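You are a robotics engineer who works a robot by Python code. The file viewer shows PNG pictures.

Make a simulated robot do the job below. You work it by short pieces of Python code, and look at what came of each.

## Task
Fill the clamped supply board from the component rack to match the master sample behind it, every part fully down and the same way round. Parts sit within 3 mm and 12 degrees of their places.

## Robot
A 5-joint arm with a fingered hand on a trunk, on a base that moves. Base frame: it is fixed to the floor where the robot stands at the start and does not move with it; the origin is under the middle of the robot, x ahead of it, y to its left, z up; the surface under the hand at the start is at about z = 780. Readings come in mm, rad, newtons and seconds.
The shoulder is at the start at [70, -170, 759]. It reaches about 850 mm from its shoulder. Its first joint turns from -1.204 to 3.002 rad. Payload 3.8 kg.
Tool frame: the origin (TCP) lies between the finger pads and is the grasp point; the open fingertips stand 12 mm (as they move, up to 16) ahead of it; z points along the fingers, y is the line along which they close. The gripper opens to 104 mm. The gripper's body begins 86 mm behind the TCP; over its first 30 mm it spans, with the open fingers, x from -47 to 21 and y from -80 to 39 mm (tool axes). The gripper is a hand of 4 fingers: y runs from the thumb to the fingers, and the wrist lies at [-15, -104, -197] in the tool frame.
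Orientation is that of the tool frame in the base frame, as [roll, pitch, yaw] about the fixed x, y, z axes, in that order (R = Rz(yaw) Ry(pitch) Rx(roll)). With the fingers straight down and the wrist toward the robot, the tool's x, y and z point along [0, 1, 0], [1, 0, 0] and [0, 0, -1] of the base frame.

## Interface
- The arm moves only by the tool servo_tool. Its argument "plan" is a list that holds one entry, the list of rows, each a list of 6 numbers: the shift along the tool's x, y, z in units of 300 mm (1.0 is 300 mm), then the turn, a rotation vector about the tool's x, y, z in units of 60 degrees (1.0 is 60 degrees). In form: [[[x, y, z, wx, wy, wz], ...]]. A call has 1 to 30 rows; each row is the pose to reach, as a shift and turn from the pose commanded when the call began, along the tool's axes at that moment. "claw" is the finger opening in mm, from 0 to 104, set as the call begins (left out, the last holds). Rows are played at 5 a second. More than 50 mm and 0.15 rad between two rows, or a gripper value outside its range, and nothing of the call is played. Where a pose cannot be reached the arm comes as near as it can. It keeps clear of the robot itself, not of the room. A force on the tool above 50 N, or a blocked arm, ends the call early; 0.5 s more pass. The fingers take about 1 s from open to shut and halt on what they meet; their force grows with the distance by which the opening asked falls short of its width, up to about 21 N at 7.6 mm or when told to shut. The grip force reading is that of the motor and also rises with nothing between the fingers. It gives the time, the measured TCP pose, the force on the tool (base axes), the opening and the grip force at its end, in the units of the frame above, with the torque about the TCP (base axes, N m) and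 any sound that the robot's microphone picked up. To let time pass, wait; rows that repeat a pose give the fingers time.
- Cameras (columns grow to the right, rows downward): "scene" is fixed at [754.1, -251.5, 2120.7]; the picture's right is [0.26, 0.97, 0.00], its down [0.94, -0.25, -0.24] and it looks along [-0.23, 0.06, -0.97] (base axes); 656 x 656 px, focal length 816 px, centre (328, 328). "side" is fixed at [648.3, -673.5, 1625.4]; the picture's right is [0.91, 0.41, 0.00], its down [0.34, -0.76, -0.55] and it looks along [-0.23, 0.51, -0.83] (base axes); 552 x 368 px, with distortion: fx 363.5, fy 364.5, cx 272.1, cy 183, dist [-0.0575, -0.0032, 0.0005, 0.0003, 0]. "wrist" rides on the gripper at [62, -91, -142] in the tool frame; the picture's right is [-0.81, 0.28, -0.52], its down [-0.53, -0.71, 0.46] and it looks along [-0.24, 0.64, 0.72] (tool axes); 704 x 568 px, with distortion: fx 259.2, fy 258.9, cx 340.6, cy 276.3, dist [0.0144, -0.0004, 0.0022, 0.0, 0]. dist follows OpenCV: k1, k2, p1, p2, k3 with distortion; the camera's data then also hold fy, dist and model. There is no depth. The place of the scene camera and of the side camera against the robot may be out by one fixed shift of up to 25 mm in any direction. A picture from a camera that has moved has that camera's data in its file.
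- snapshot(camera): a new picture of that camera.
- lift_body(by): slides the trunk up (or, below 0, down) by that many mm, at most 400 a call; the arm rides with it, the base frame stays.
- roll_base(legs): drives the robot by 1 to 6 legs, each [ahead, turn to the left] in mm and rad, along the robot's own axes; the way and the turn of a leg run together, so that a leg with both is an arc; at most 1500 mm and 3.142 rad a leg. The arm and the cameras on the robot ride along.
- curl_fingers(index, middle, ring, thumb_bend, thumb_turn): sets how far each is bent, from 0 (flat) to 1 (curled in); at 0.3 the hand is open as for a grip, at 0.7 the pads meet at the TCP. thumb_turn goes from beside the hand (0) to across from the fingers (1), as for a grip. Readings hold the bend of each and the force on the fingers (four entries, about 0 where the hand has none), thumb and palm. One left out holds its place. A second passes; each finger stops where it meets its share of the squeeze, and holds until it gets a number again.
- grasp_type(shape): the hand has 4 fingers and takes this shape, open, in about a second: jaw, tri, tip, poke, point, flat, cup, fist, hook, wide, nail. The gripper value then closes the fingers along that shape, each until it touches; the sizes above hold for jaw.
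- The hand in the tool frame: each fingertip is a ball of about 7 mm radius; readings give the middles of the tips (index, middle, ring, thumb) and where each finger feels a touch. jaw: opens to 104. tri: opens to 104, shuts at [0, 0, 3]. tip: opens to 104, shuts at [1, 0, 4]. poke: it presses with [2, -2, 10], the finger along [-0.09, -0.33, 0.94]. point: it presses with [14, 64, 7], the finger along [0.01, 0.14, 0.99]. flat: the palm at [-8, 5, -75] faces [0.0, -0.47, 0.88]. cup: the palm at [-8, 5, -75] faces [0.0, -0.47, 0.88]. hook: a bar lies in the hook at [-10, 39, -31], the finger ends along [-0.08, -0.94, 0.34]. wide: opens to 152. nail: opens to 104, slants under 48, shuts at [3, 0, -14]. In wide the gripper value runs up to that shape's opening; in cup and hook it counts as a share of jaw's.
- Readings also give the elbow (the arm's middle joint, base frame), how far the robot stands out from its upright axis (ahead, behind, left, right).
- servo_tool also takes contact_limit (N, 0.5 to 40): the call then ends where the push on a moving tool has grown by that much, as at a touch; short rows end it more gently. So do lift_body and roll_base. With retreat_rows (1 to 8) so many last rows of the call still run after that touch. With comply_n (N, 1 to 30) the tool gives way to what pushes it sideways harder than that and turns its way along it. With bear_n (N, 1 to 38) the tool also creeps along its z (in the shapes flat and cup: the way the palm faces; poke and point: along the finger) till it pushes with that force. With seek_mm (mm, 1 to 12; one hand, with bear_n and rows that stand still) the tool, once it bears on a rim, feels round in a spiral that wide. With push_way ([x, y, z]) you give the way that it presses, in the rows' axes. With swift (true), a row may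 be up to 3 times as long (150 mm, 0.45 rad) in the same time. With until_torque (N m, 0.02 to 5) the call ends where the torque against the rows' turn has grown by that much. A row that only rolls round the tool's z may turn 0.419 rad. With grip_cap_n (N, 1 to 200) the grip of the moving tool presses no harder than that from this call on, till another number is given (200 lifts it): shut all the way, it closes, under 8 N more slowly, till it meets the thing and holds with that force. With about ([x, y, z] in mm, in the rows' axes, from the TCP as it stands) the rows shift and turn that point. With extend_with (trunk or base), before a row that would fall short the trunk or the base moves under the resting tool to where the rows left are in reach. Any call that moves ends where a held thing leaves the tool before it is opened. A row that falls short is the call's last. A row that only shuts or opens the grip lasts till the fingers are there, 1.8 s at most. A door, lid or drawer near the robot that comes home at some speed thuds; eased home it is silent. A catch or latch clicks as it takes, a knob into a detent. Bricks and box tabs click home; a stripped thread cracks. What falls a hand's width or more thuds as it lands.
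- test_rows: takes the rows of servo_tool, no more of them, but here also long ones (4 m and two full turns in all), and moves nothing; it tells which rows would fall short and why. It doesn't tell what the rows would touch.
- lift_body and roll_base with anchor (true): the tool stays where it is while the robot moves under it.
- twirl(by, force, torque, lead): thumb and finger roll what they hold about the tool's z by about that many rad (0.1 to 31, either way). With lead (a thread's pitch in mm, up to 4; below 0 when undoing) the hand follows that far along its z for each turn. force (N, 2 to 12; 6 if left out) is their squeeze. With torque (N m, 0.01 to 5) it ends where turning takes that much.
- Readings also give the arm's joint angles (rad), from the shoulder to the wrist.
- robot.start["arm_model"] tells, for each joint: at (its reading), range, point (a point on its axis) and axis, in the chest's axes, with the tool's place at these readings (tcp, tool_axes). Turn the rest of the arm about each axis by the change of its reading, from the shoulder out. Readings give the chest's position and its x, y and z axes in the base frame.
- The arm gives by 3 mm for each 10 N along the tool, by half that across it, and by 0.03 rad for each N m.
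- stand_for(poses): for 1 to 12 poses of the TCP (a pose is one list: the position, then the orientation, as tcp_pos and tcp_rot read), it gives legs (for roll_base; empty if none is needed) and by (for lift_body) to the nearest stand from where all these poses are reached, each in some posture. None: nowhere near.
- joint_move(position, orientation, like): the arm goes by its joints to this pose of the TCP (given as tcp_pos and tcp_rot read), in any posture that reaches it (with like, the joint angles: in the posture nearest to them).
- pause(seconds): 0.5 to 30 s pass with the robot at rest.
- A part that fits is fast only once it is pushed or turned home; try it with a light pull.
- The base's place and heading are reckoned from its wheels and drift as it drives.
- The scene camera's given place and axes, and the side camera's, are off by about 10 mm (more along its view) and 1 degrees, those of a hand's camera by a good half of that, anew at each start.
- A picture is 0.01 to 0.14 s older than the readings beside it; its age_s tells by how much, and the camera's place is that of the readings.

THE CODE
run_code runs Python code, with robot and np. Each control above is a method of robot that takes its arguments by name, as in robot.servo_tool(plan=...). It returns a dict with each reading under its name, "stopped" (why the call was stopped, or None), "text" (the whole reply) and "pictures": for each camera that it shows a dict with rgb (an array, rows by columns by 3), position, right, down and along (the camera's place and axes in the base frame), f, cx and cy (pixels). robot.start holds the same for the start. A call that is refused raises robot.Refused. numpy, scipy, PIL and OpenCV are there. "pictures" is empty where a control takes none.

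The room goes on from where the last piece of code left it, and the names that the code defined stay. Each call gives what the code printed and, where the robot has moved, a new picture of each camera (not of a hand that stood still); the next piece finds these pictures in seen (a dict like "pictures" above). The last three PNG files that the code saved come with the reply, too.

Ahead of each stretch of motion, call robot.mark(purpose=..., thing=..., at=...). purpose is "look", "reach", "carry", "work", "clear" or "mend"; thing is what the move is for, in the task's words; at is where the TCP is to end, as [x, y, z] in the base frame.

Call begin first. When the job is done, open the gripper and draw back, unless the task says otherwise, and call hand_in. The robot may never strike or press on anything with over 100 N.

Request:
begin()

```text
The code runs in /workdir/runs/start0.
time_s: 0.0
tcp_pos: [598.7, 14.7, 988.0]
tcp_rot: [3.141, 0.0, 1.57]
contact_force: [0.6, -0.4, -0.5]
ft_torque: [0.01, 0.0, 0.01]
gripper_width: 103.4
grip_force: 0.1
shape: jaw
bend: [0.3, 0.3, 0.3, 0.3, 0.97]
finger forces: [0.1, 0.0, 0.1, 0.0, 0.1, 0.0]
fingertips: [[6.1, 57.3, 3.7], [-10.5, 58.6, 4.0], [-27.9, 59.0, 0.5], [0.3, -58.6, 2.3]]
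joint angles: [2.217, -0.278, 0.0, 0.304, 0.0, -1.874, 0.278]
elbow: [311.5, -76.5, 978.2]
trunk travel left (down, up): [-211.0, 729.0]
robot x, y, heading: [-1.5, -2.6, 0.002]
stands out: [674.0, 272.0, 309.0, 309.0]
chest position: [0.4, 0.2, 758.7]
chest axes: [[1.0, 0.0, 0.0], [0.0, 1.0, 0.0001], [0.0, -0.0001, 1.0]]
at 0 s; pictures: scene, wrist, side
```

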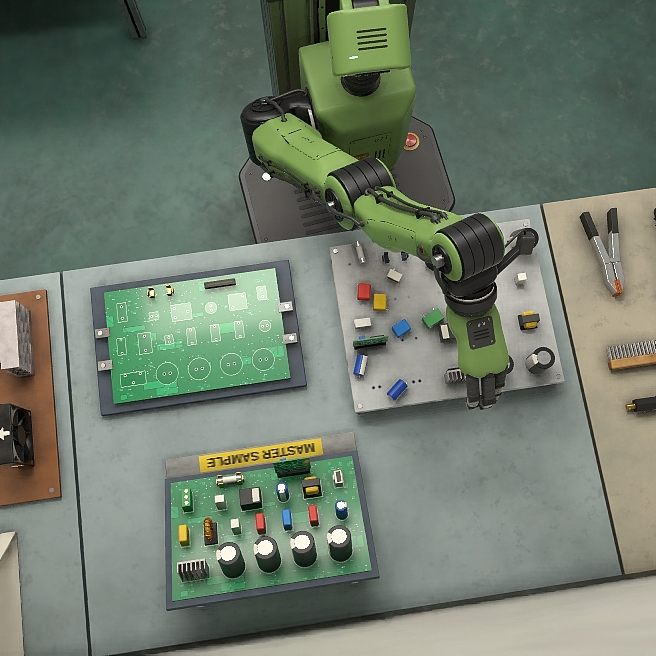

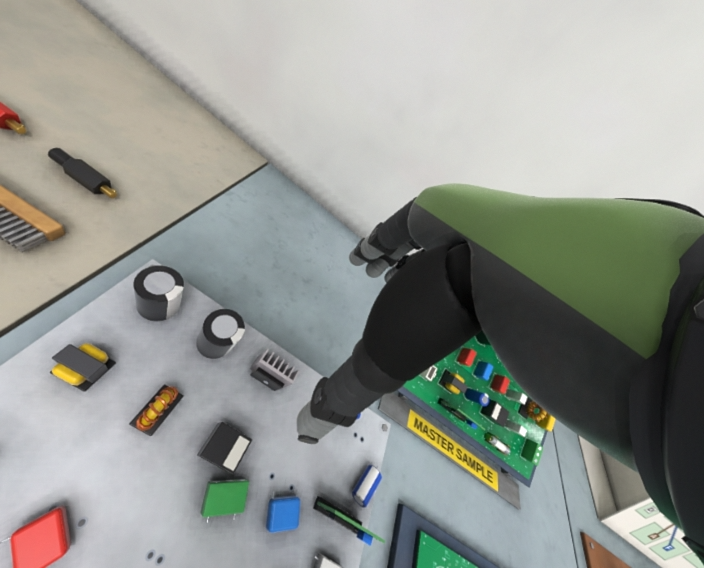

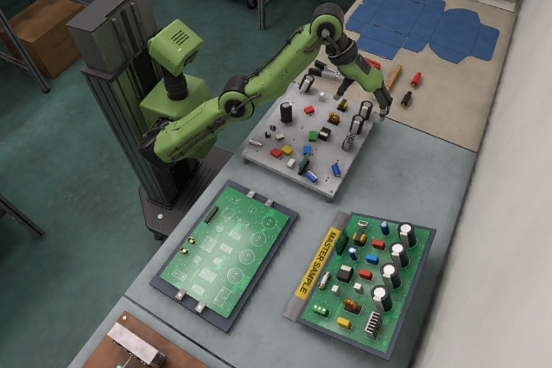

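```python
import numpy as np, cv2
from PIL import Image
print(robot.start.keys())
P=robot.start['pictures']
for k,v in P.items():
    print(k,{a:(b if a!='rgb' else b.shape) for a,b in v.items()})
print(robot.start['arm_model'])
def crop(img,x0,y0,x1,y1,s,name):
    im=Image.fromarray(img[y0:y1,x0:x1]).resize((int((x1-x0)*s),int((y1-y0)*s)),Image.LANCZOS)
    im.save(name)
crop(P['scene']['rgb'],80,240,320,430,5,'a.png')
crop(P['scene']['rgb'],155,420,395,620,5,'b.png')
crop(P['scene']['rgb'],320,210,580,420,5,'c.png')
```

```text
dict_keys(['stopped', 'text', 'time_s', 'tcp_pos', 'tcp_rot', 'contact_force', 'ft_torque', 'gripper_width', 'grip_force', 'shape', 'bend', 'finger forces', 'fingertips', 'joint angles', 'elbow', 'trunk travel left (down, up)', 'robot x, y, heading', 'stands out', 'chest position', 'chest axes', 'pictures', 'arm_model'])
scene {'position': array([ 754.1, -251.5, 2120.7]), 'right': array([0.2604, 0.9655, 0.    ]), 'down': array([ 0.9383, -0.2531, -0.2356]), 'along': array([-0.2274,  0.0613, -0.9719]), 'f': 816.5, 'cx': 328.0, 'cy': 328.0, 'age_s': 0.058, 'rgb': (656, 656, 3)}
wrist {'position': array([ 507.9,   77. , 1129.9]), 'right': array([ 0.275 , -0.8101,  0.5178]), 'down': array([-0.713 , -0.5331, -0.4554]), 'along': array([ 0.6449, -0.244 , -0.7243]), 'f': 259.2, 'cx': 340.6, 'cy': 276.3, 'fy': 258.9, 'dist': array([ 0.0144, -0.0004,  0.0022,  0.    ,  0.    ]), 'model': 'radial', 'age_s': 0.031, 'rgb': (568, 704, 3)}
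side {'position': array([ 648.3, -673.5, 1625.4]), 'right': array([0.9135, 0.4069, 0.    ]), 'down': array([ 0.3389, -0.7607, -0.5535]), 'along': array([-0.2253,  0.5056, -0.8328]), 'f': 363.5, 'cx': 272.1, 'cy': 183.0, 'fy': 364.5, 'dist': array([-0.0575, -0.0032,  0.0005,  0.0003,  0.    ]), 'model': 'radial', 'age_s': 0.057, 'rgb': (368, 552, 3)}
{'at': [2.21639, -0.27733, 0.0, 0.30351, 0.0, -1.87396, 0.27716], 'range': [[-1.15192, 2.96706], [-0.40143, 2.56563], [0.0, 0.0], [0.03491, 2.51327], [0.0, 0.0], [-2.00713, 2.00713], [-3.00197, 3.00197]], 'point': [[70.0, -100.4, 0.1], [70.0, -169.5, 0.1], [148.2, -141.6, 59.0], [313.0, -76.6, 220.2], [387.0, -50.5, 274.5], [493.6, -0.1, 427.0], [526.7, -0.1, 383.1]], 'axis': [[0.0, -1.0, 0.0001], [0.6017, -0.0001, -0.7987], [0.0, 0.0, 0.0], [0.2186, -0.9618, 0.1647], [0.0, 0.0, 0.0], [0.2186, -0.9618, 0.1647], [0.6019, 0.0, -0.7986]], 'slides': [False, False, False, False, False, False, False], 'tcp': [598.1, 14.9, 229.7], 'tool_axes': [[-0.0001, 1.0, 0.0], [1.0, 0.0001, 0.0001], [0.0001, 0.0, -1.0]]}
at 0 s; pictures: a.png, b.png, c.png
```

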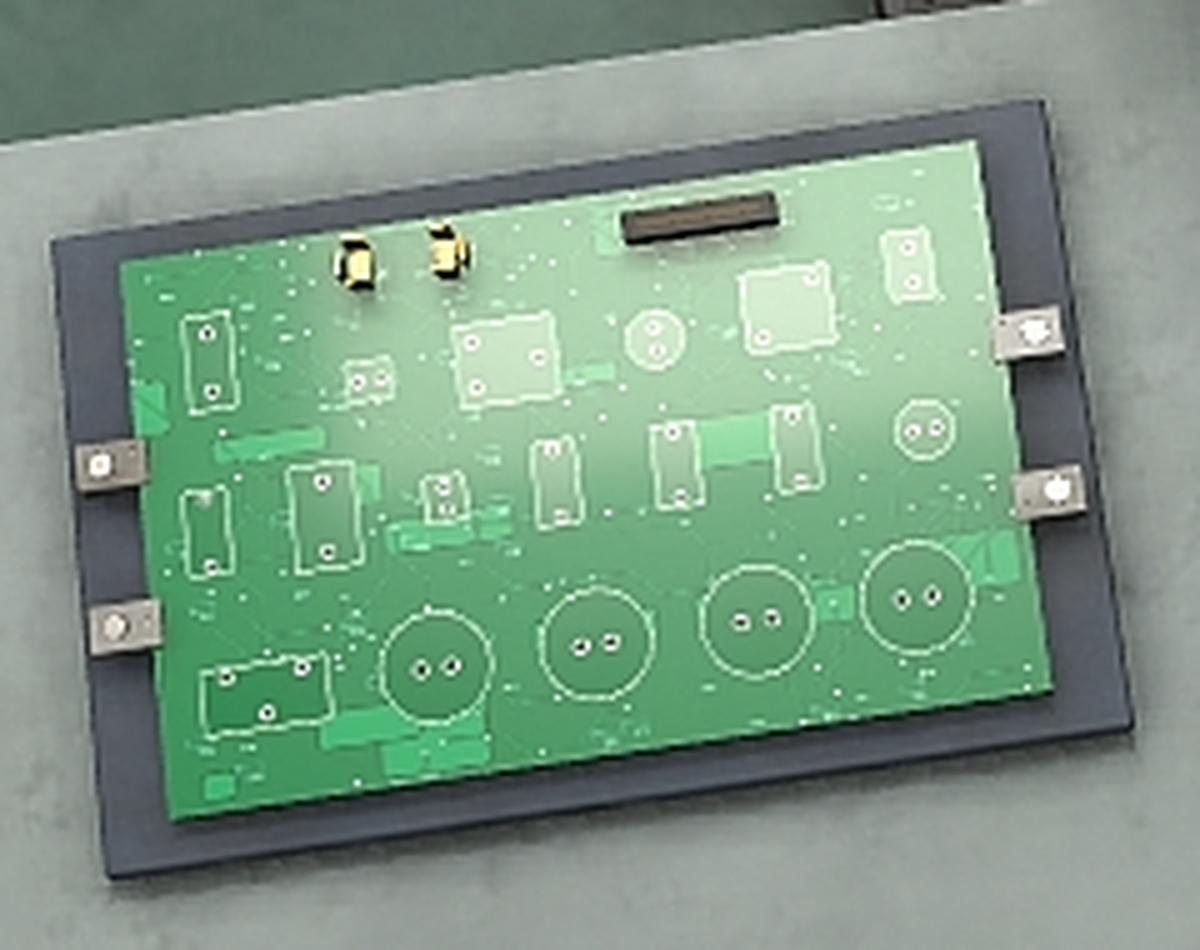

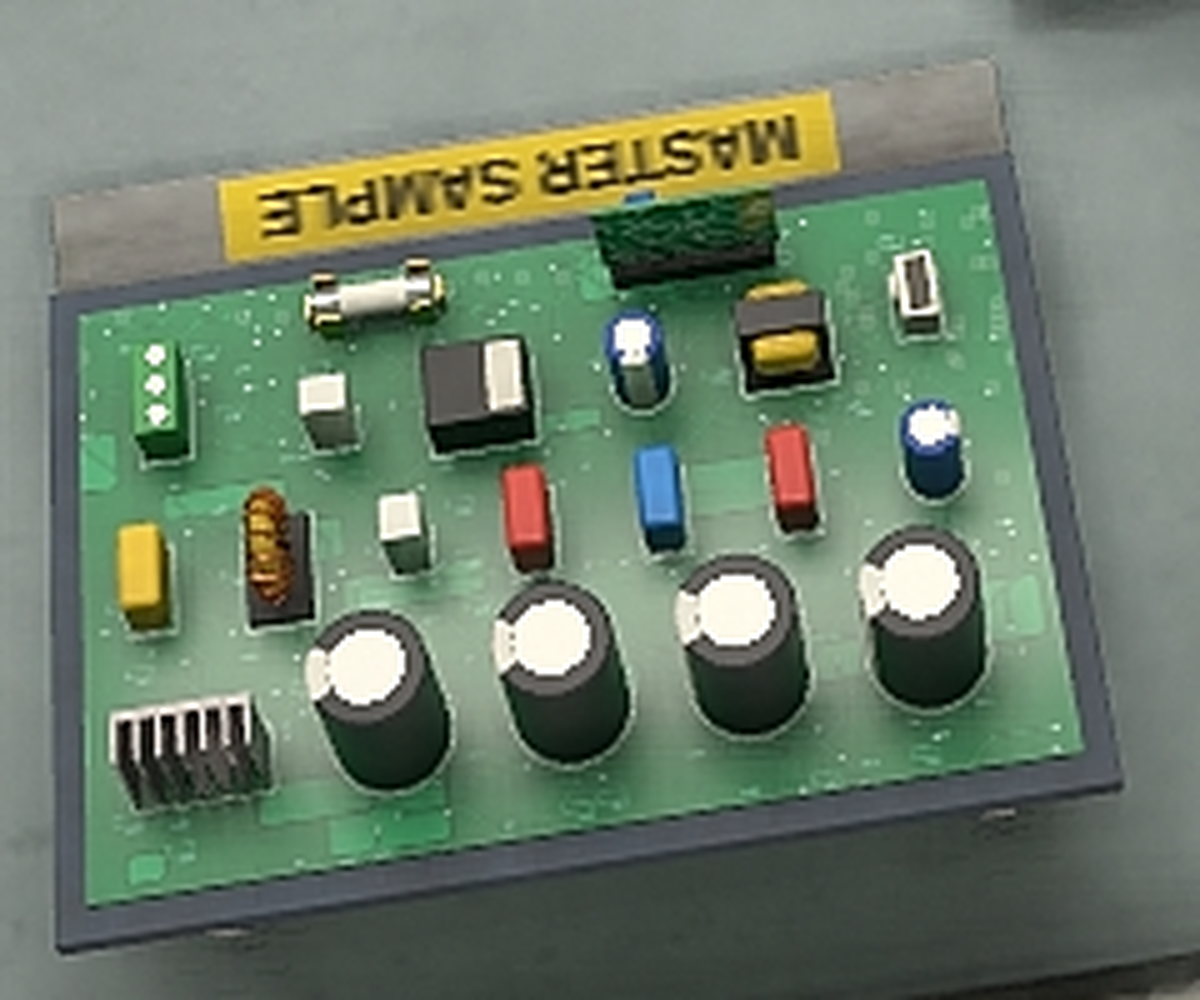

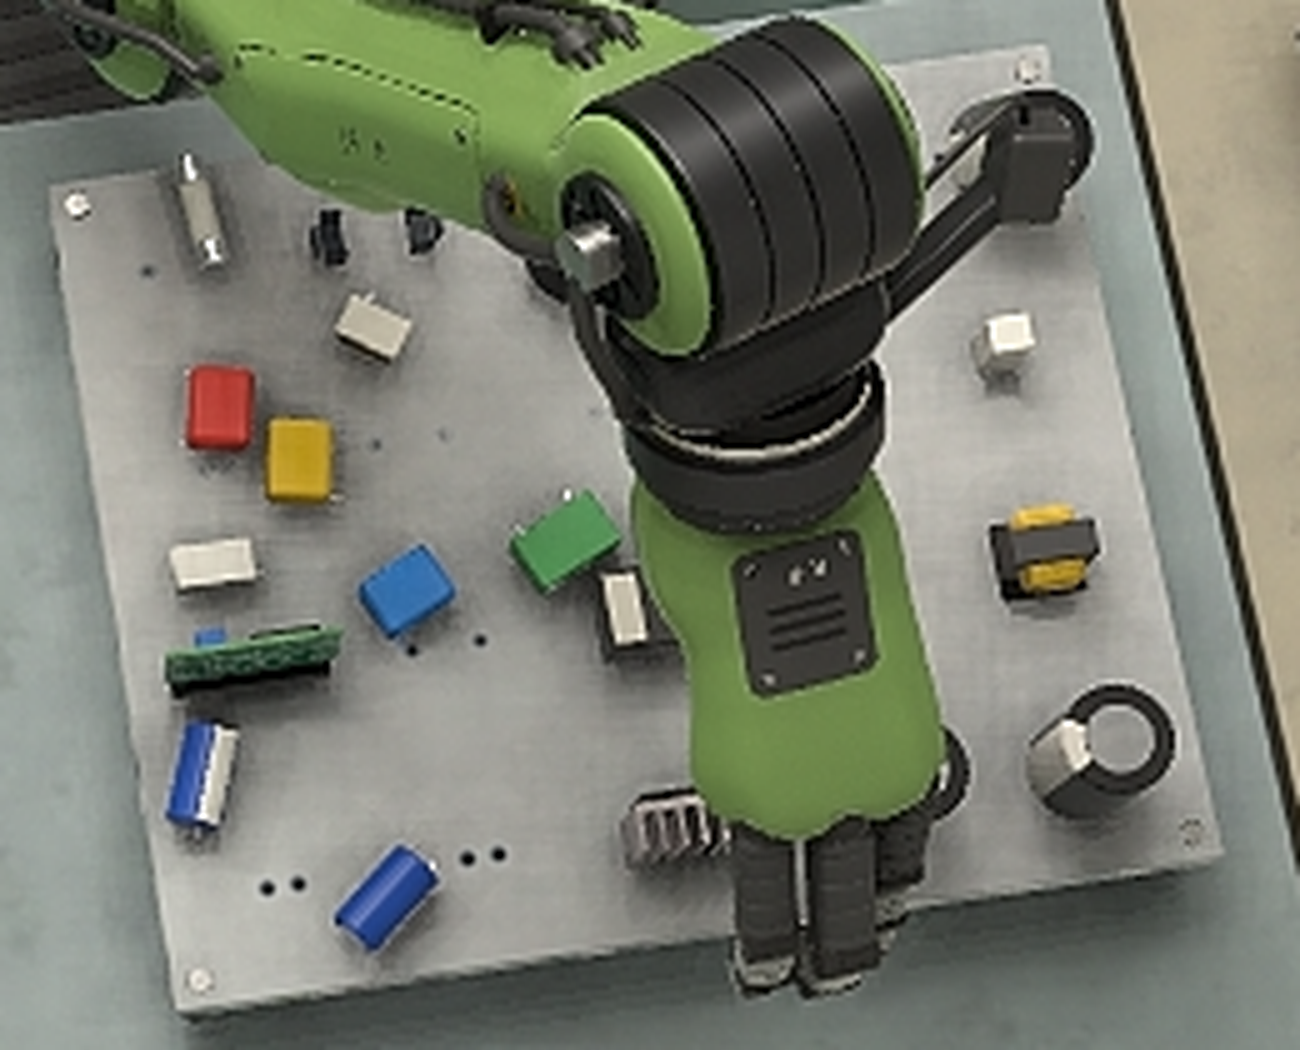

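```python
crop(P['side']['rgb'],230,60,400,210,8,'a.png')
crop(P['side']['rgb'],275,200,445,365,7,'b.png')
crop(P['wrist']['rgb'],0,240,420,568,3.3,'c.png')
```

```text
at 0 s; pictures: a.png, b.png, c.png
```

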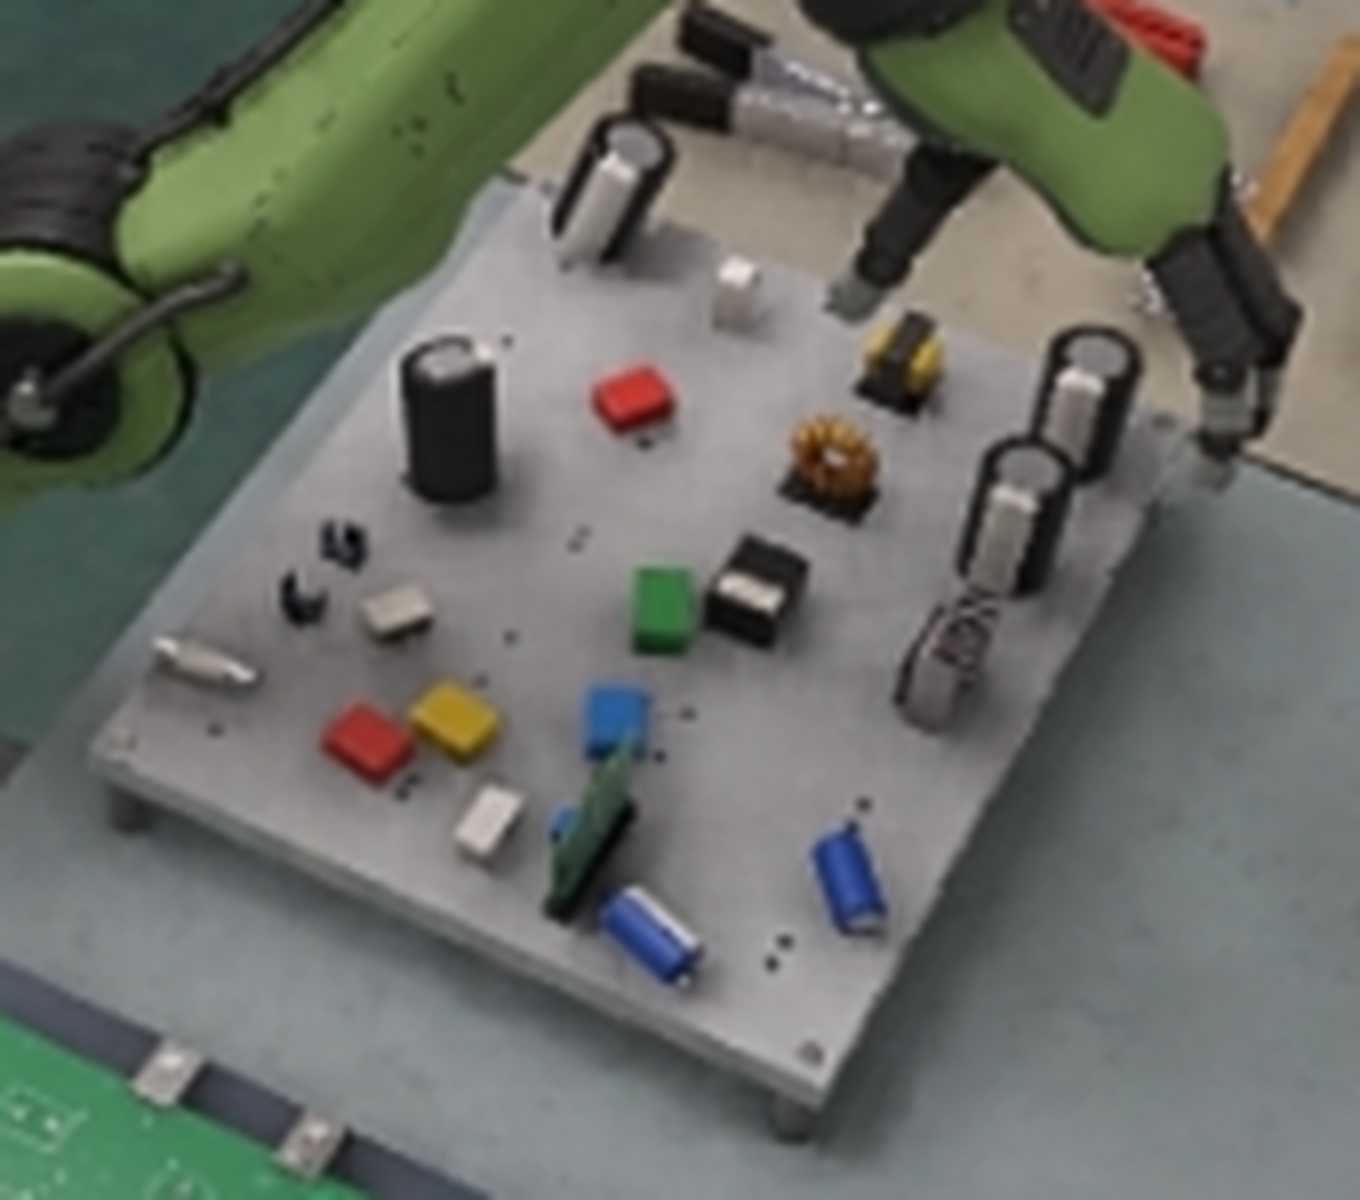

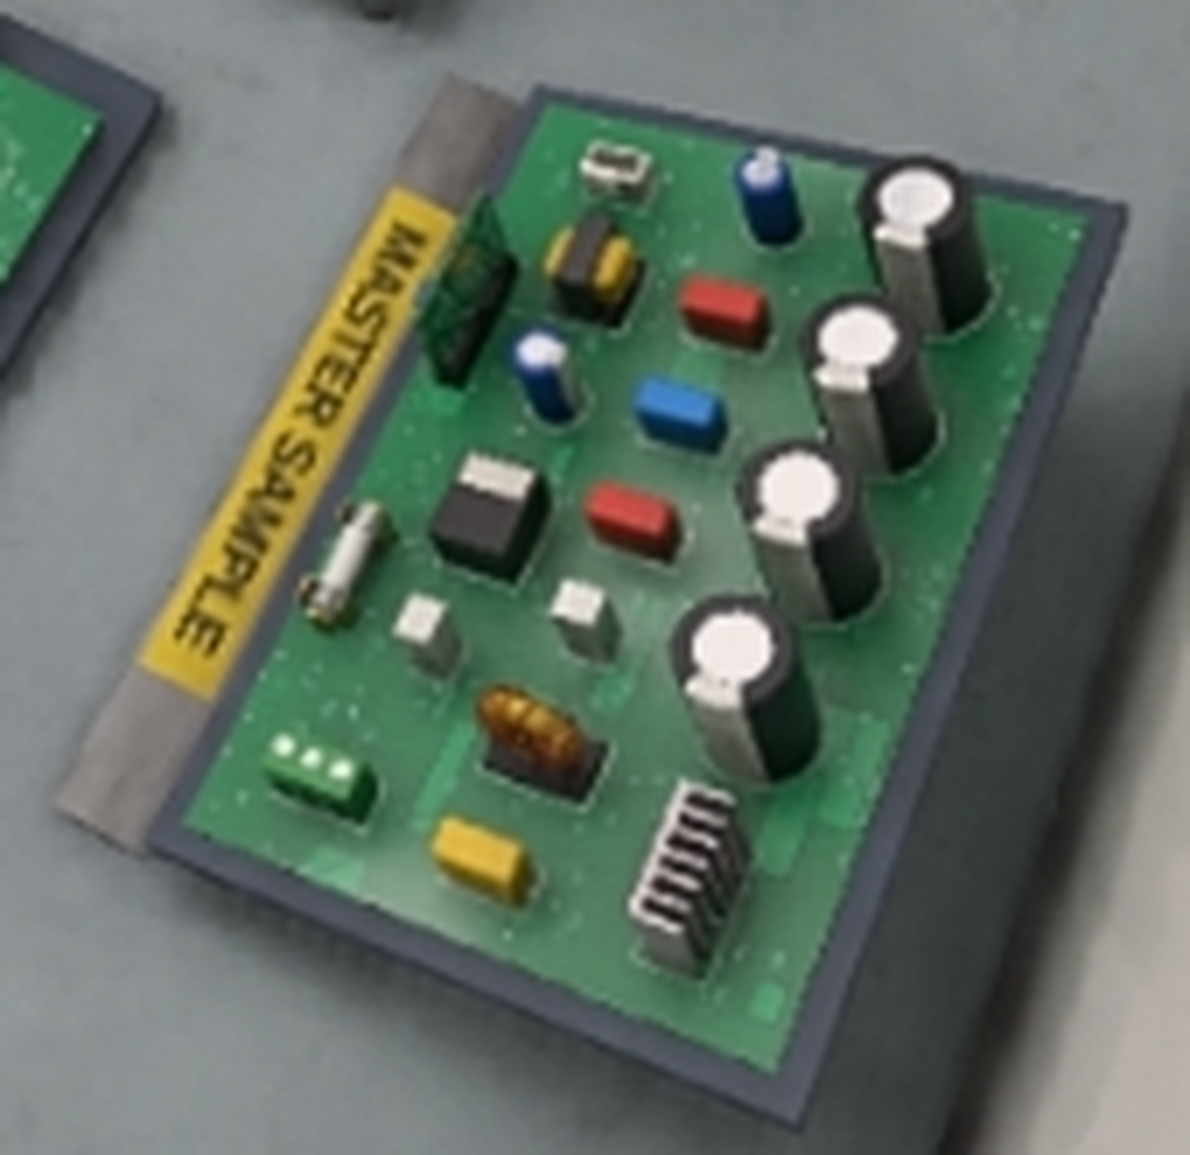

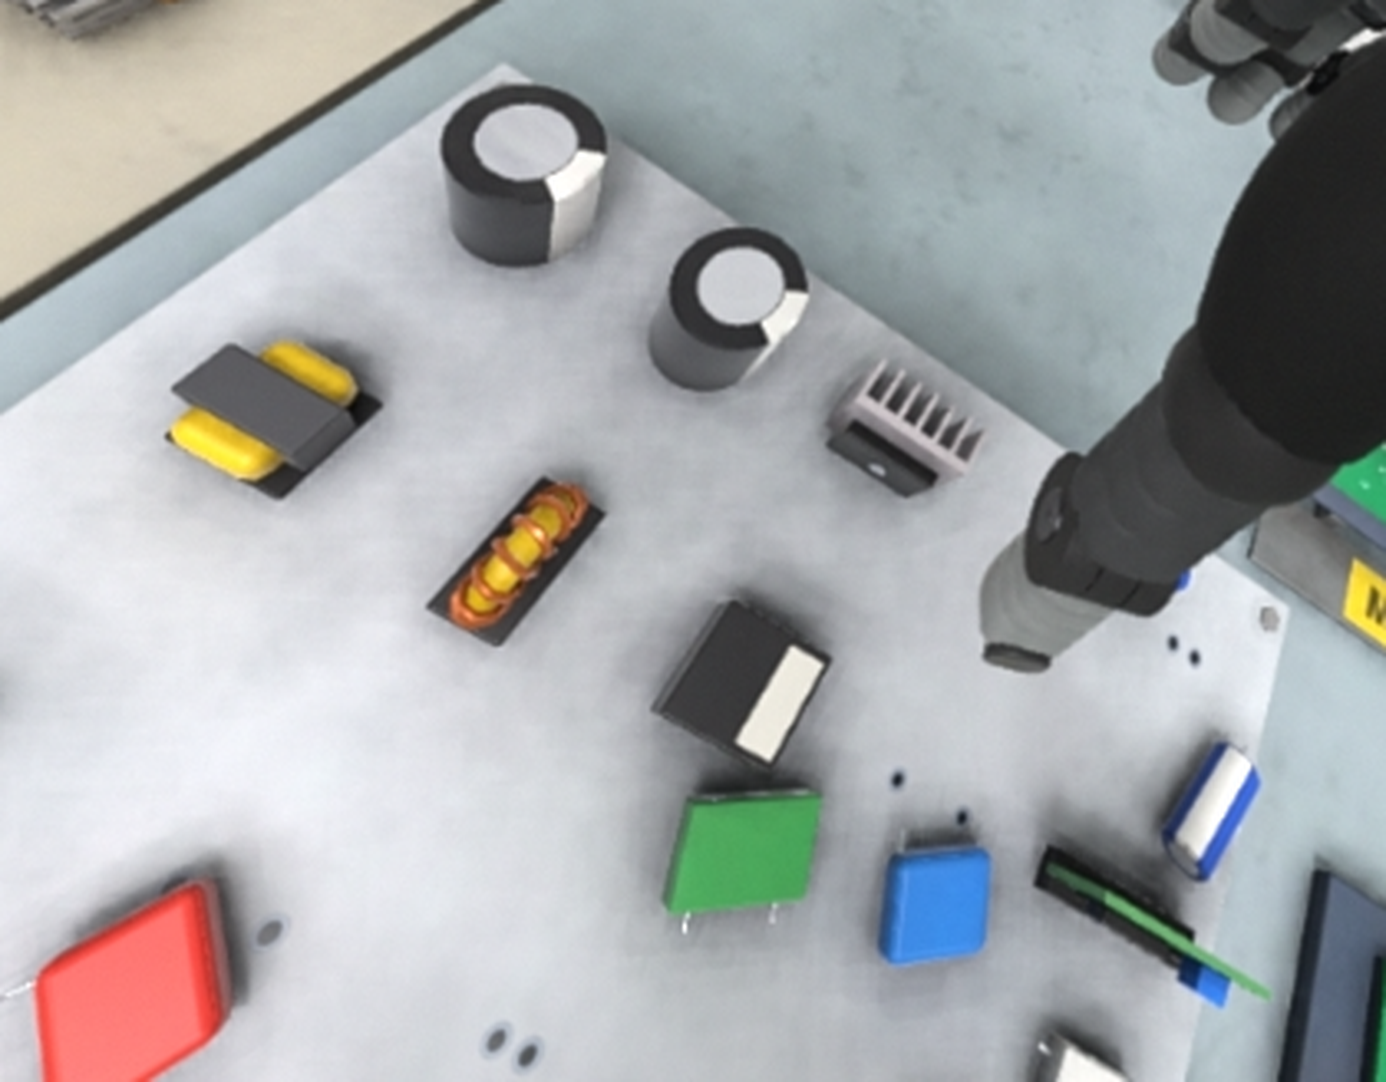

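```python
import time, os
print(os.cpu_count(), os.getcwd())
from scipy.spatial.transform import Rotation as Rot
from scipy.optimize import least_squares
np.set_printoptions(precision=3,suppress=True,linewidth=160)
def camR(c):
    R=np.array([c['right'],c['down'],c['along']],float).T
    u,s,vt=np.linalg.svd(R); return u@vt
def Kd(c):
    K=np.array([[c['f'],0,c['cx']],[0,c.get('fy',c['f']),c['cy']],[0,0,1.]]); return K,np.array(c.get('dist',np.zeros(5)),float)
def proj(c,X):
    X=np.atleast_2d(X).astype(float); q=(X-c['position'])@camR(c)
    K,d=Kd(c); x=q[:,0]/q[:,2]; y=q[:,1]/q[:,2]; r2=x*x+y*y
    k=1+d[0]*r2+d[1]*r2*r2
    xd=x*k+2*d[2]*x*y+d[3]*(r2+2*x*x); yd=y*k+d[2]*(r2+2*y*y)+2*d[3]*x*y
    return np.c_[K[0,0]*xd+K[0,2],K[1,1]*yd+K[1,2]]
def ray(c,uv):
    K,d=Kd(c); p=cv2.undistortPoints(np.array(uv,float).reshape(-1,1,2),K,d).reshape(-1,2)
    v=np.c_[p,np.ones(len(p))]@camR(c).T
    return v/np.linalg.norm(v,axis=1)[:,None]
def onz(c,uv,z):
    v=ray(c,uv); t=(z-c['position'][2])/v[:,2]; return c['position']+v*t[:,None]
def tri(obs):
    A=np.zeros((3,3));b=np.zeros(3)
    for c,uv in obs:
        v=ray(c,uv)[0]; M=np.eye(3)-np.outer(v,v); A+=M; b+=M@c['position']
    X=np.linalg.solve(A,b); return X,[np.round(proj(c,X)[0]-uv,1) for c,uv in obs]
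S,W,D=P['scene'],P['wrist'],P['side']
sc=lambda x,y:(320+x/5-.5,210+y/5-.5); sd=lambda x,y:(230+x/8-.5,60+y/8-.5); wr=lambda x,y:(x/3.3-.5,240+y/3.3-.5)
print('rack corner screw far right',tri([(S,sc(199,979)),(D,sd(812,1051)),(W,wr(1269,617))]))
print(tri([(S,sc(199,979)),(W,wr(1269,617))]),tri([(S,sc(199,979)),(D,sd(812,1051))]))
print('hole',tri([(S,sc(480,640)),(D,sd(687,713)),(W,wr(897,778))]))
print('hole',tri([(S,sc(267,887)),(D,sd(772,963)),(W,wr(1194,657))]))
print('cap top',tri([(S,sc(1120,738)),(D,sd(1094,356)),(W,wr(526,141))]))
print('screw near',tri([(S,sc(77,204)),(D,sd(118,742))]))
for nm,uv,z in [('board',[(80+120/5,240+263/5),(80+977/5,240+141/5),(80+1052/5,240+688/5),(80+170/5,240+820/5)],805),('rack',[sc(50,187),sc(1046,45),sc(1223,853),sc(177,1012)],820),('table edge',[(61,271),(541,204)],780),('master',[(155+80/5,420+315/5),(155+985/5,420+181/5),(155+1083/5,420+750/5),(155+88/5,420+907/5)],830)]:
    print(nm,onz(S,uv,z))
crop(P['side']['rgb'],140,170,310,340,7,'a.png')
crop(P['scene']['rgb'],220,0,480,260,4,'b.png')
crop(P['side']['rgb'],60,0,420,270,3.5,'c.png')
```

```text
2 /workdir/runs/start0
rack corner screw far right (array([ 590.28 , -152.286,  834.104]), [array([2.2, 1.1]), array([2.8, 0.6]), array([ 1.2, 10.1])])
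(array([ 594.042, -151.959,  834.143]), [array([3.1, 3.3]), array([1.5, 6.6])]) (array([ 585.529, -155.186,  836.135]), [array([-0.3, -1.5]), array([0.8, 0.4])])
hole (array([505.716, -34.725, 829.075]), [array([1.6, 0.6]), array([3., 1.]), array([-1.7, 14.8])])
hole (array([ 567.076, -123.769,  832.135]), [array([1.9, 1.1]), array([2.8, 0.6]), array([ 0.7, 10.9])])
cap top (array([594.48 , 136.492, 891.18 ]), [array([ 1.2, -2. ]), array([ 3.8, -0.9]), array([ 1.4, 12.9])])
screw near (array([ 320.98 , -123.928,  823.054]), [array([-0.7, -1.7]), array([1. , 0.4])])
board [[ 289.523 -514.982  805.   ]
 [ 322.796 -227.157  805.   ]
 [ 510.716 -249.514  805.   ]
 [ 478.262 -536.522  805.   ]]
rack [[ 315.045 -130.494  820.   ]
 [ 353.959  208.579  820.   ]
 [ 632.505  175.996  820.   ]
 [ 594.218 -163.843  820.   ]]
table edge [[ 223.529 -583.697  780.   ]
 [ 321.563  252.115  780.   ]]
master [[ 627.921 -470.351  830.   ]
 [ 661.407 -187.574  830.   ]
 [ 834.118 -204.579  830.   ]
 [ 799.791 -505.995  830.   ]]
at 0 s; pictures: a.png, b.png, c.png
```

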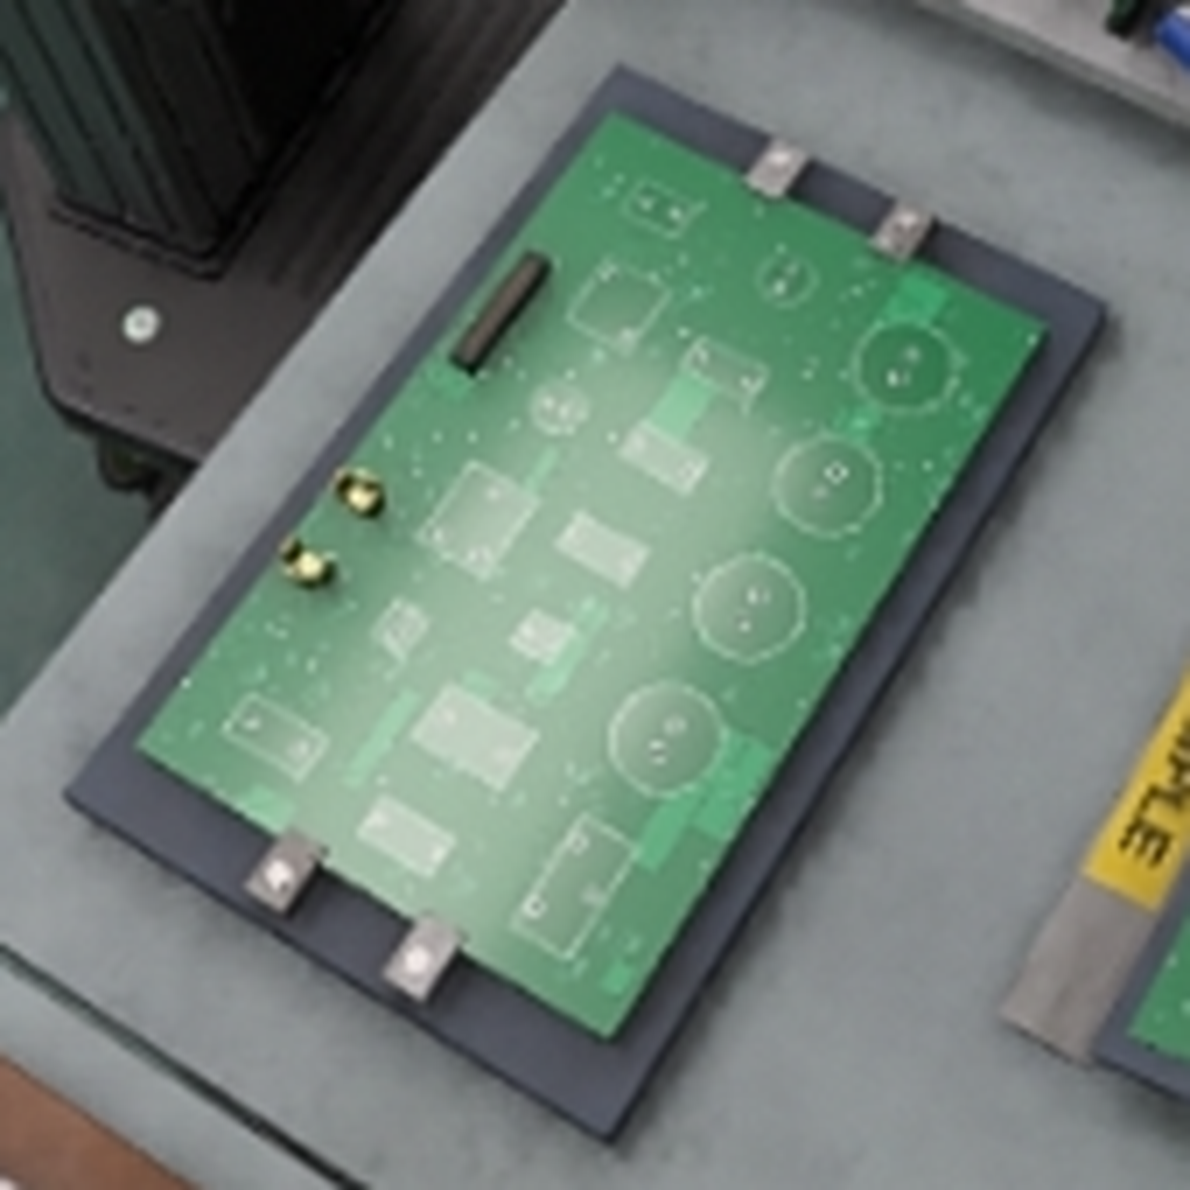

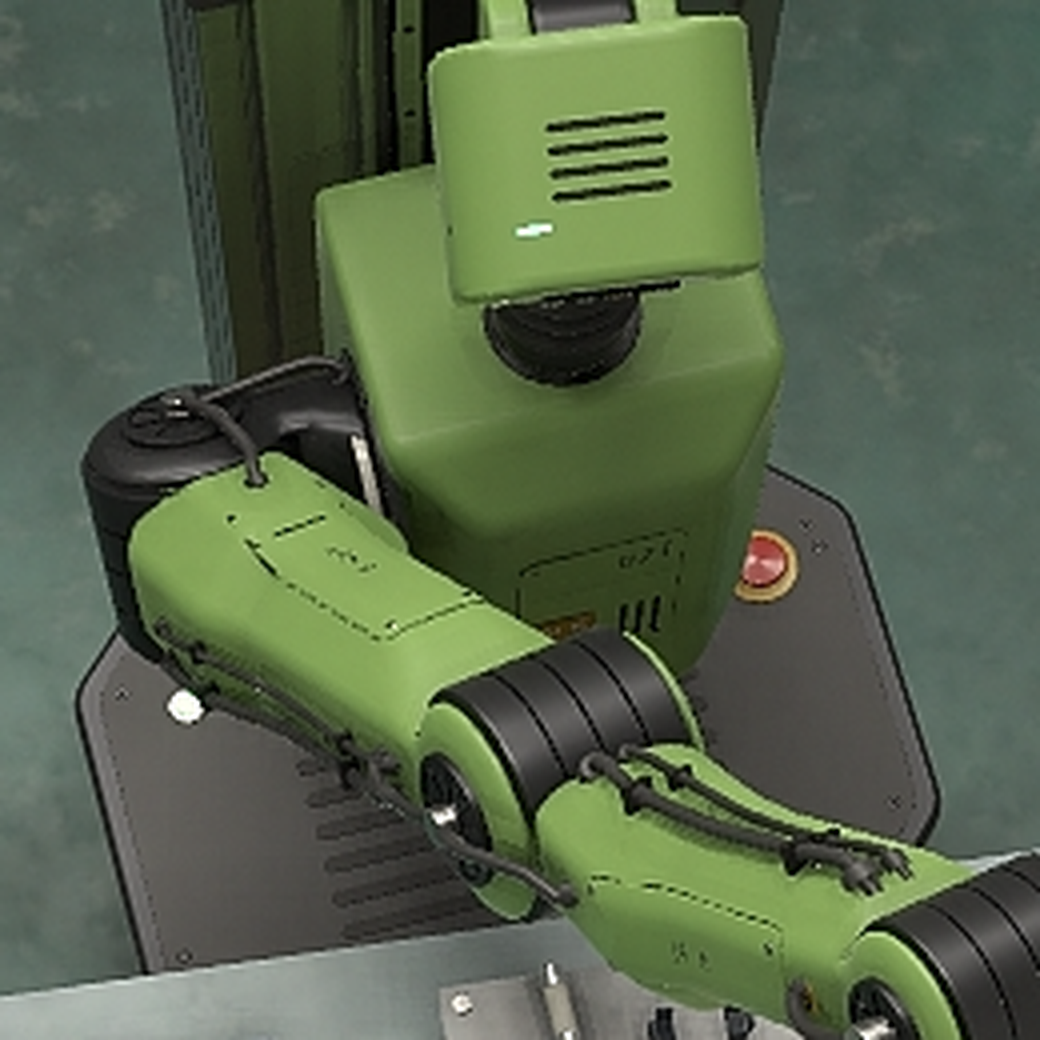

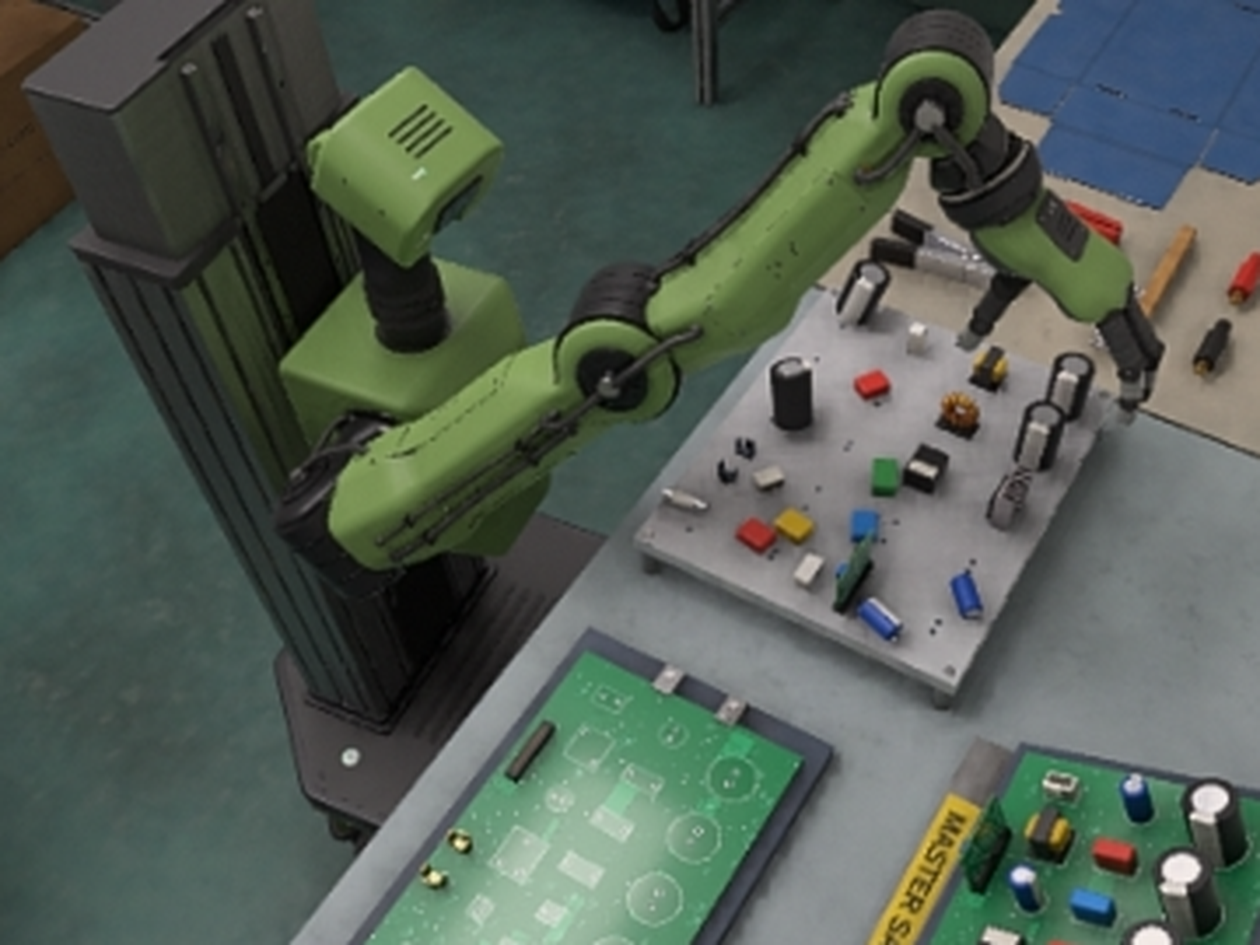

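```python
AM=robot.start['arm_model']
JI=[0,1,3,5,6]
AX=np.array([AM['axis'][i] for i in JI],float); AX/=np.linalg.norm(AX,axis=1)[:,None]
PT=np.array([AM['point'][i] for i in JI],float); Q0=np.array([AM['at'][i] for i in JI]); RNG=np.array([AM['range'][i] for i in JI])
T0p=np.array(AM['tcp'],float); T0R=np.array(AM['tool_axes'],float).T
u,s,vt=np.linalg.svd(T0R);T0R=u@vt
def rv(v): return Rot.from_rotvec(v).as_matrix()
def fkc(q,full=False):
    R=np.eye(3);t=np.zeros(3);pts=[];axs=[]
    for i in range(5):
        pts.append(R@PT[i]+t);axs.append(R@AX[i])
        Ri=rv(AX[i]*(q[i]-Q0[i])); ti=PT[i]-Ri@PT[i]
        t=R@ti+t;R=R@Ri
    if full: return R@T0p+t,R@T0R,np.array(pts),np.array(axs)
    return R@T0p+t,R@T0R
p,R,pts,axs=fkc(np.zeros(5),True)
print(p,R,pts,axs,sep='\n')
print('wrist in tool',T0R.T@(PT[3]-T0p),T0R.T@(PT[4]-T0p),T0R.T@AX[4])
import inspect
print([m for m in dir(robot) if not m.startswith('_')])
for rows in ([[0,0,0.3,0,0,0]],[[0,0,0,0,0,0.3]],[[0,0,0,0,0.75,0]],[[-1,-0.5,0.3,0,0,0]]):
    r=robot.test_rows(plan=[rows]); print(rows,{k:v for k,v in r.items()})
```

```text
[  34.74  -154.697 -843.31 ]
[[ 0.     0.799 -0.602]
 [ 1.    -0.    -0.   ]
 [-0.    -0.602 -0.799]]
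[[  70.    -100.4      0.1  ]
 [  69.994 -169.5      0.111]
 [  99.601 -169.605 -339.369]
 [  70.052 -169.635 -622.851]
 [  70.059 -169.654 -677.831]]
[[ 0. -1.  0.]
 [-1. -0. -0.]
 [-0. -1.  0.]
 [-0. -1.  0.]
 [-0. -0. -1.]]
wrist in tool [ -14.99  -104.482 -197.31 ] [ -14.993  -71.386 -153.407] [-0.     0.602  0.799]
['Refused', 'start']
[[0, 0, 0.3, 0, 0, 0]] {'stopped': None, 'text': 'would fall short: row 1 (row 1: the arm is stretched; short by 88.0 mm and 0.0 rad; no clear posture reaches the last pose from here; with extend_with the robot looks for a place from which the rows are in reach)\nfingertips at the last pose, as now bent (base frame): [[656.0, 21.0, 896.0], [657.0, 4.0, 895.0], [657.0, -13.0, 899.0], [539.0, 15.0, 897.0]]', 'would fall short': 'row 1 (row 1: the arm is stretched; short by 88.0 mm and 0.0 rad; no clear posture reaches the last pose from here; with extend_with the robot looks for a place from which the rows are in reach)', 'fingertips at the last pose, as now bent (base frame)': [[656.0, 21.0, 896.0], [657.0, 4.0, 895.0], [657.0, -13.0, 899.0], [539.0, 15.0, 897.0]], 'pictures': {}}
[[0, 0, 0, 0, 0, 0.3]] {'stopped': None, 'text': 'would fall short: row 1 (row 1: joint 3 at its end (1 is at the shoulder); short by 3.0 mm and 0.227 rad; no clear posture reaches the last pose from here; with extend_with the robot looks for a place from which the rows are in reach)\nfingertips at the last pose, as now bent (base frame): [[655.0, 3.0, 986.0], [651.0, -14.0, 985.0], [646.0, -30.0, 989.0], [542.0, 33.0, 987.0]]', 'would fall short': 'row 1 (row 1: joint 3 at its end (1 is at the shoulder); short by 3.0 mm and 0.227 rad; no clear posture reaches the last pose from here; with extend_with the robot looks for a place from which the rows are in reach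)', 'fingertips at the last pose, as now bent (base frame)': [[655.0, 3.0, 986.0], [651.0, -14.0, 985.0], [646.0, -30.0, 989.0], [542.0, 33.0, 987.0]], 'pictures': {}}
[[0, 0, 0, 0, 0.75, 0]] {'stopped': None, 'text': 'would fall short: row 1 (row 1: the arm is stretched; short by 1.0 mm and 0.768 rad; no clear posture reaches the last pose from here; with extend_with the robot looks for a place from which the rows are in reach)\nfingertips at the last pose, as now bent (base frame): [[656.0, 21.0, 991.0], [657.0, 10.0, 978.0], [657.0, -5.0, 969.0], [539.0, 16.0, 987.0]]', 'would fall short': 'row 1 (row 1: the arm is stretched; short by 1.0 mm and 0.768 rad; no clear posture reaches the last pose from here; with extend_with the robot looks for a place from which the rows are in reach)', 'fingertips at the last pose, as now bent (base frame)': [[656.0, 21.0, 991.0], [657.0, 10.0, 978.0], [657.0, -5.0, 969.0], [539.0, 16.0, 987.0]], 'pictures': {}}
[[-1, -0.5, 0.3, 0, 0, 0]] {'stopped': None, 'text': 'would fall short: row 1 (row 1: the arm is stretched; short by 345.0 mm and 0.0 rad; no clear posture reaches the last pose from here; with extend_with the robot looks for a place from which the rows are in reach)\nfingertips at the last pose, as now bent (base frame): [[506.0, -279.0, 895.0], [507.0, -296.0, 894.0], [507.0, -313.0, 898.0], [389.0, -285.0, 896.0]]', 'would fall short': 'row 1 (row 1: the arm is stretched; short by 345.0 mm and 0.0 rad; no clear posture reaches the last pose from here; with extend_with the robot looks for a place from which the rows are in reach)', 'fingertips at the last pose, as now bent (base frame)': [[506.0, -279.0, 895.0], [507.0, -296.0, 894.0], [507.0, -313.0, 898.0], [389.0, -285.0, 896.0]], 'pictures': {}}
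at 0 s; pictures: scene, wrist, side
```

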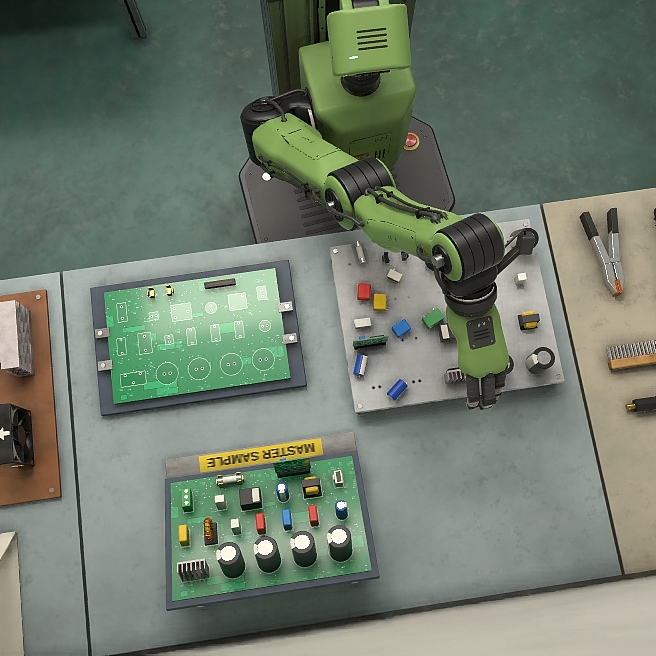

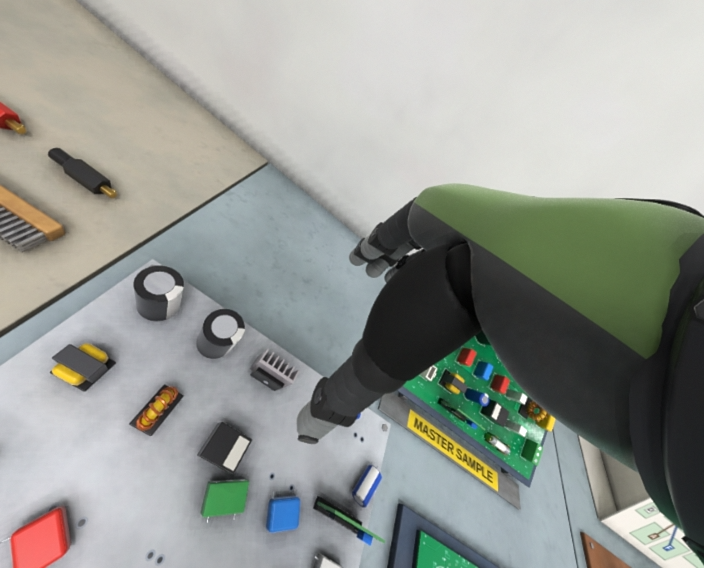

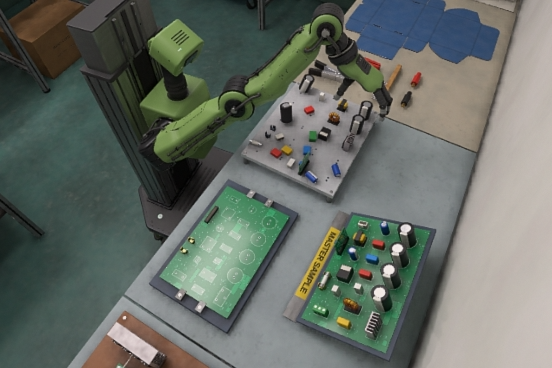

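```python
WT=T0R.T@(PT[3]-T0p); A7=T0R.T@AX[4]; SH=np.array([70,-169.5,0.1])
L1=np.array([29.6,-339.45]); L2=np.array([-29.55,-283.5])
def Rz(a): c,s=np.cos(a),np.sin(a); return np.array([[c,-s,0],[s,c,0],[0,0,1.]])
def Ry(a): c,s=np.cos(a),np.sin(a); return np.array([[c,0,s],[0,1,0],[-s,0,c]])
def Rx(a): c,s=np.cos(a),np.sin(a); return np.array([[1,0,0],[0,c,-s],[0,s,c]])
RD=np.array([[0,1,0],[1,0,0],[0,0,-1.]]).T
def toolR(yaw,roll=0,pitch=0):
    # yaw: heading of tool y (deg); roll about tool y (deg); pitch about tool x
    return Rz(np.radians(yaw))@RD@Ry(np.radians(roll))@Rx(np.radians(pitch))
R00=fkc(np.zeros(5))[1]
def posik(Wc,branch=0):
    d2=(Wc**2).sum(-1); l1=np.linalg.norm(L1);l2=np.linalg.norm(L2)
    c=(d2-l1*l1-l2*l2)/(2*l1*l2); ok=np.abs(c)<=1
    off=np.arctan2(L1[0],-L1[1])-np.arctan2(L2[0],-L2[1])
    q4=np.arccos(np.clip(c,-1,1))+off
    wx=L1[0]+L2[0]*np.cos(q4)-L2[1]*np.sin(q4); wz=L1[1]+L2[0]*np.sin(q4)+L2[1]*np.cos(q4)
    s=Wc[...,1]/wz; ok&=np.abs(s)<=1
    q2=np.arcsin(np.clip(s,-1,1))
    if branch: q2=np.pi-q2
    q1=np.arctan2(Wc[...,2],Wc[...,0])-np.arctan2(wz*np.cos(q2),wx); q1=(q1+1.5)%(2*np.pi)-1.5
    n=np.stack([-np.sin(q1)*np.sin(q2),-np.cos(q2),np.cos(q1)*np.sin(q2)],-1)
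    return q1,q2,q4,n,ok
def wristq(q1,q2,q4,Rc):
    Rf=Ry(-q1)@Rx(-q2)@Ry(-q4); M=Rf.T@Rc@R00.T   # = Ry(-q6) Rz(-q7)
    q6=np.arctan2(-M[0,2],M[2,2]); q7=np.arctan2(-M[1,0],M[1,1]); return q6,q7
HS=np.arange(560,1486,5.)
def ik(p,R,base=(0,0,0),margin=0.05,branches=(0,1)):
    B=Rz(base[2]); Rc=B.T@R; W0=B.T@(np.array(p)+R@WT-np.array([base[0],base[1],0]))-SH; a=Rc@A7
    out=[]
    for br in branches:
        Wc=W0-np.outer(HS,[0,0,1]); q1,q2,q4,n,ok=posik(Wc,br); r=n@a
        for i in np.nonzero(ok[:-1]&ok[1:]&(r[:-1]*r[1:]<=0))[0]:
            h=HS[i]+5*r[i]/(r[i]-r[i+1]+1e-12); a1,a2,a4,_,_=posik(W0-[0,0,h],br)
            q=np.array([a1,a2,a4,*wristq(a1,a2,a4,Rc)],float)
            if np.all(q>RNG[:,0]+margin)and np.all(q<RNG[:,1]-margin): out.append((h,q))
    return out
print(ik(T0p+[0,0,758.7],T0R))
for p in ([400,-380,815],[470,-50,830],[400,130,850]):
  for roll in (0,-45,45):
    s=''
    for yaw in range(-180,180,15):
        o=ik(p,toolR(yaw,roll))
        if o: s+=f' {yaw}:'+'/'.join(f'{h:.0f}' for h,q in o)
    print(p,roll,s)
print(toolR(0,45))
```

```text
[]
[400, -380, 815] 0  -165:1381 -60:1232 -45:1312 -30:1457 -15:1209 0:1211 15:1215 30:1212 45:1203 60:1191 75:649/1177 90:679/1168
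[400, -380, 815] -45  15:1124 45:1240 60:1233 75:1224 90:562 105:621 120:680/1147 135:736/1114 150:1093
[400, -380, 815] 45  -45:1288 -30:1236 -15:1202 15:632/1113 30:722/1049 45:850/944 90:944
[470, -50, 830] 0  15:1427
[470, -50, 830] -45 
[470, -50, 830] 45  -30:1082
[400, 130, 850] 0 
[400, 130, 850] -45 
[400, 130, 850] 45 
[[ 0.     1.     0.   ]
 [ 0.707  0.     0.707]
 [ 0.707  0.    -0.707]]
at 0 s; pictures: none, as the robot has not moved
```

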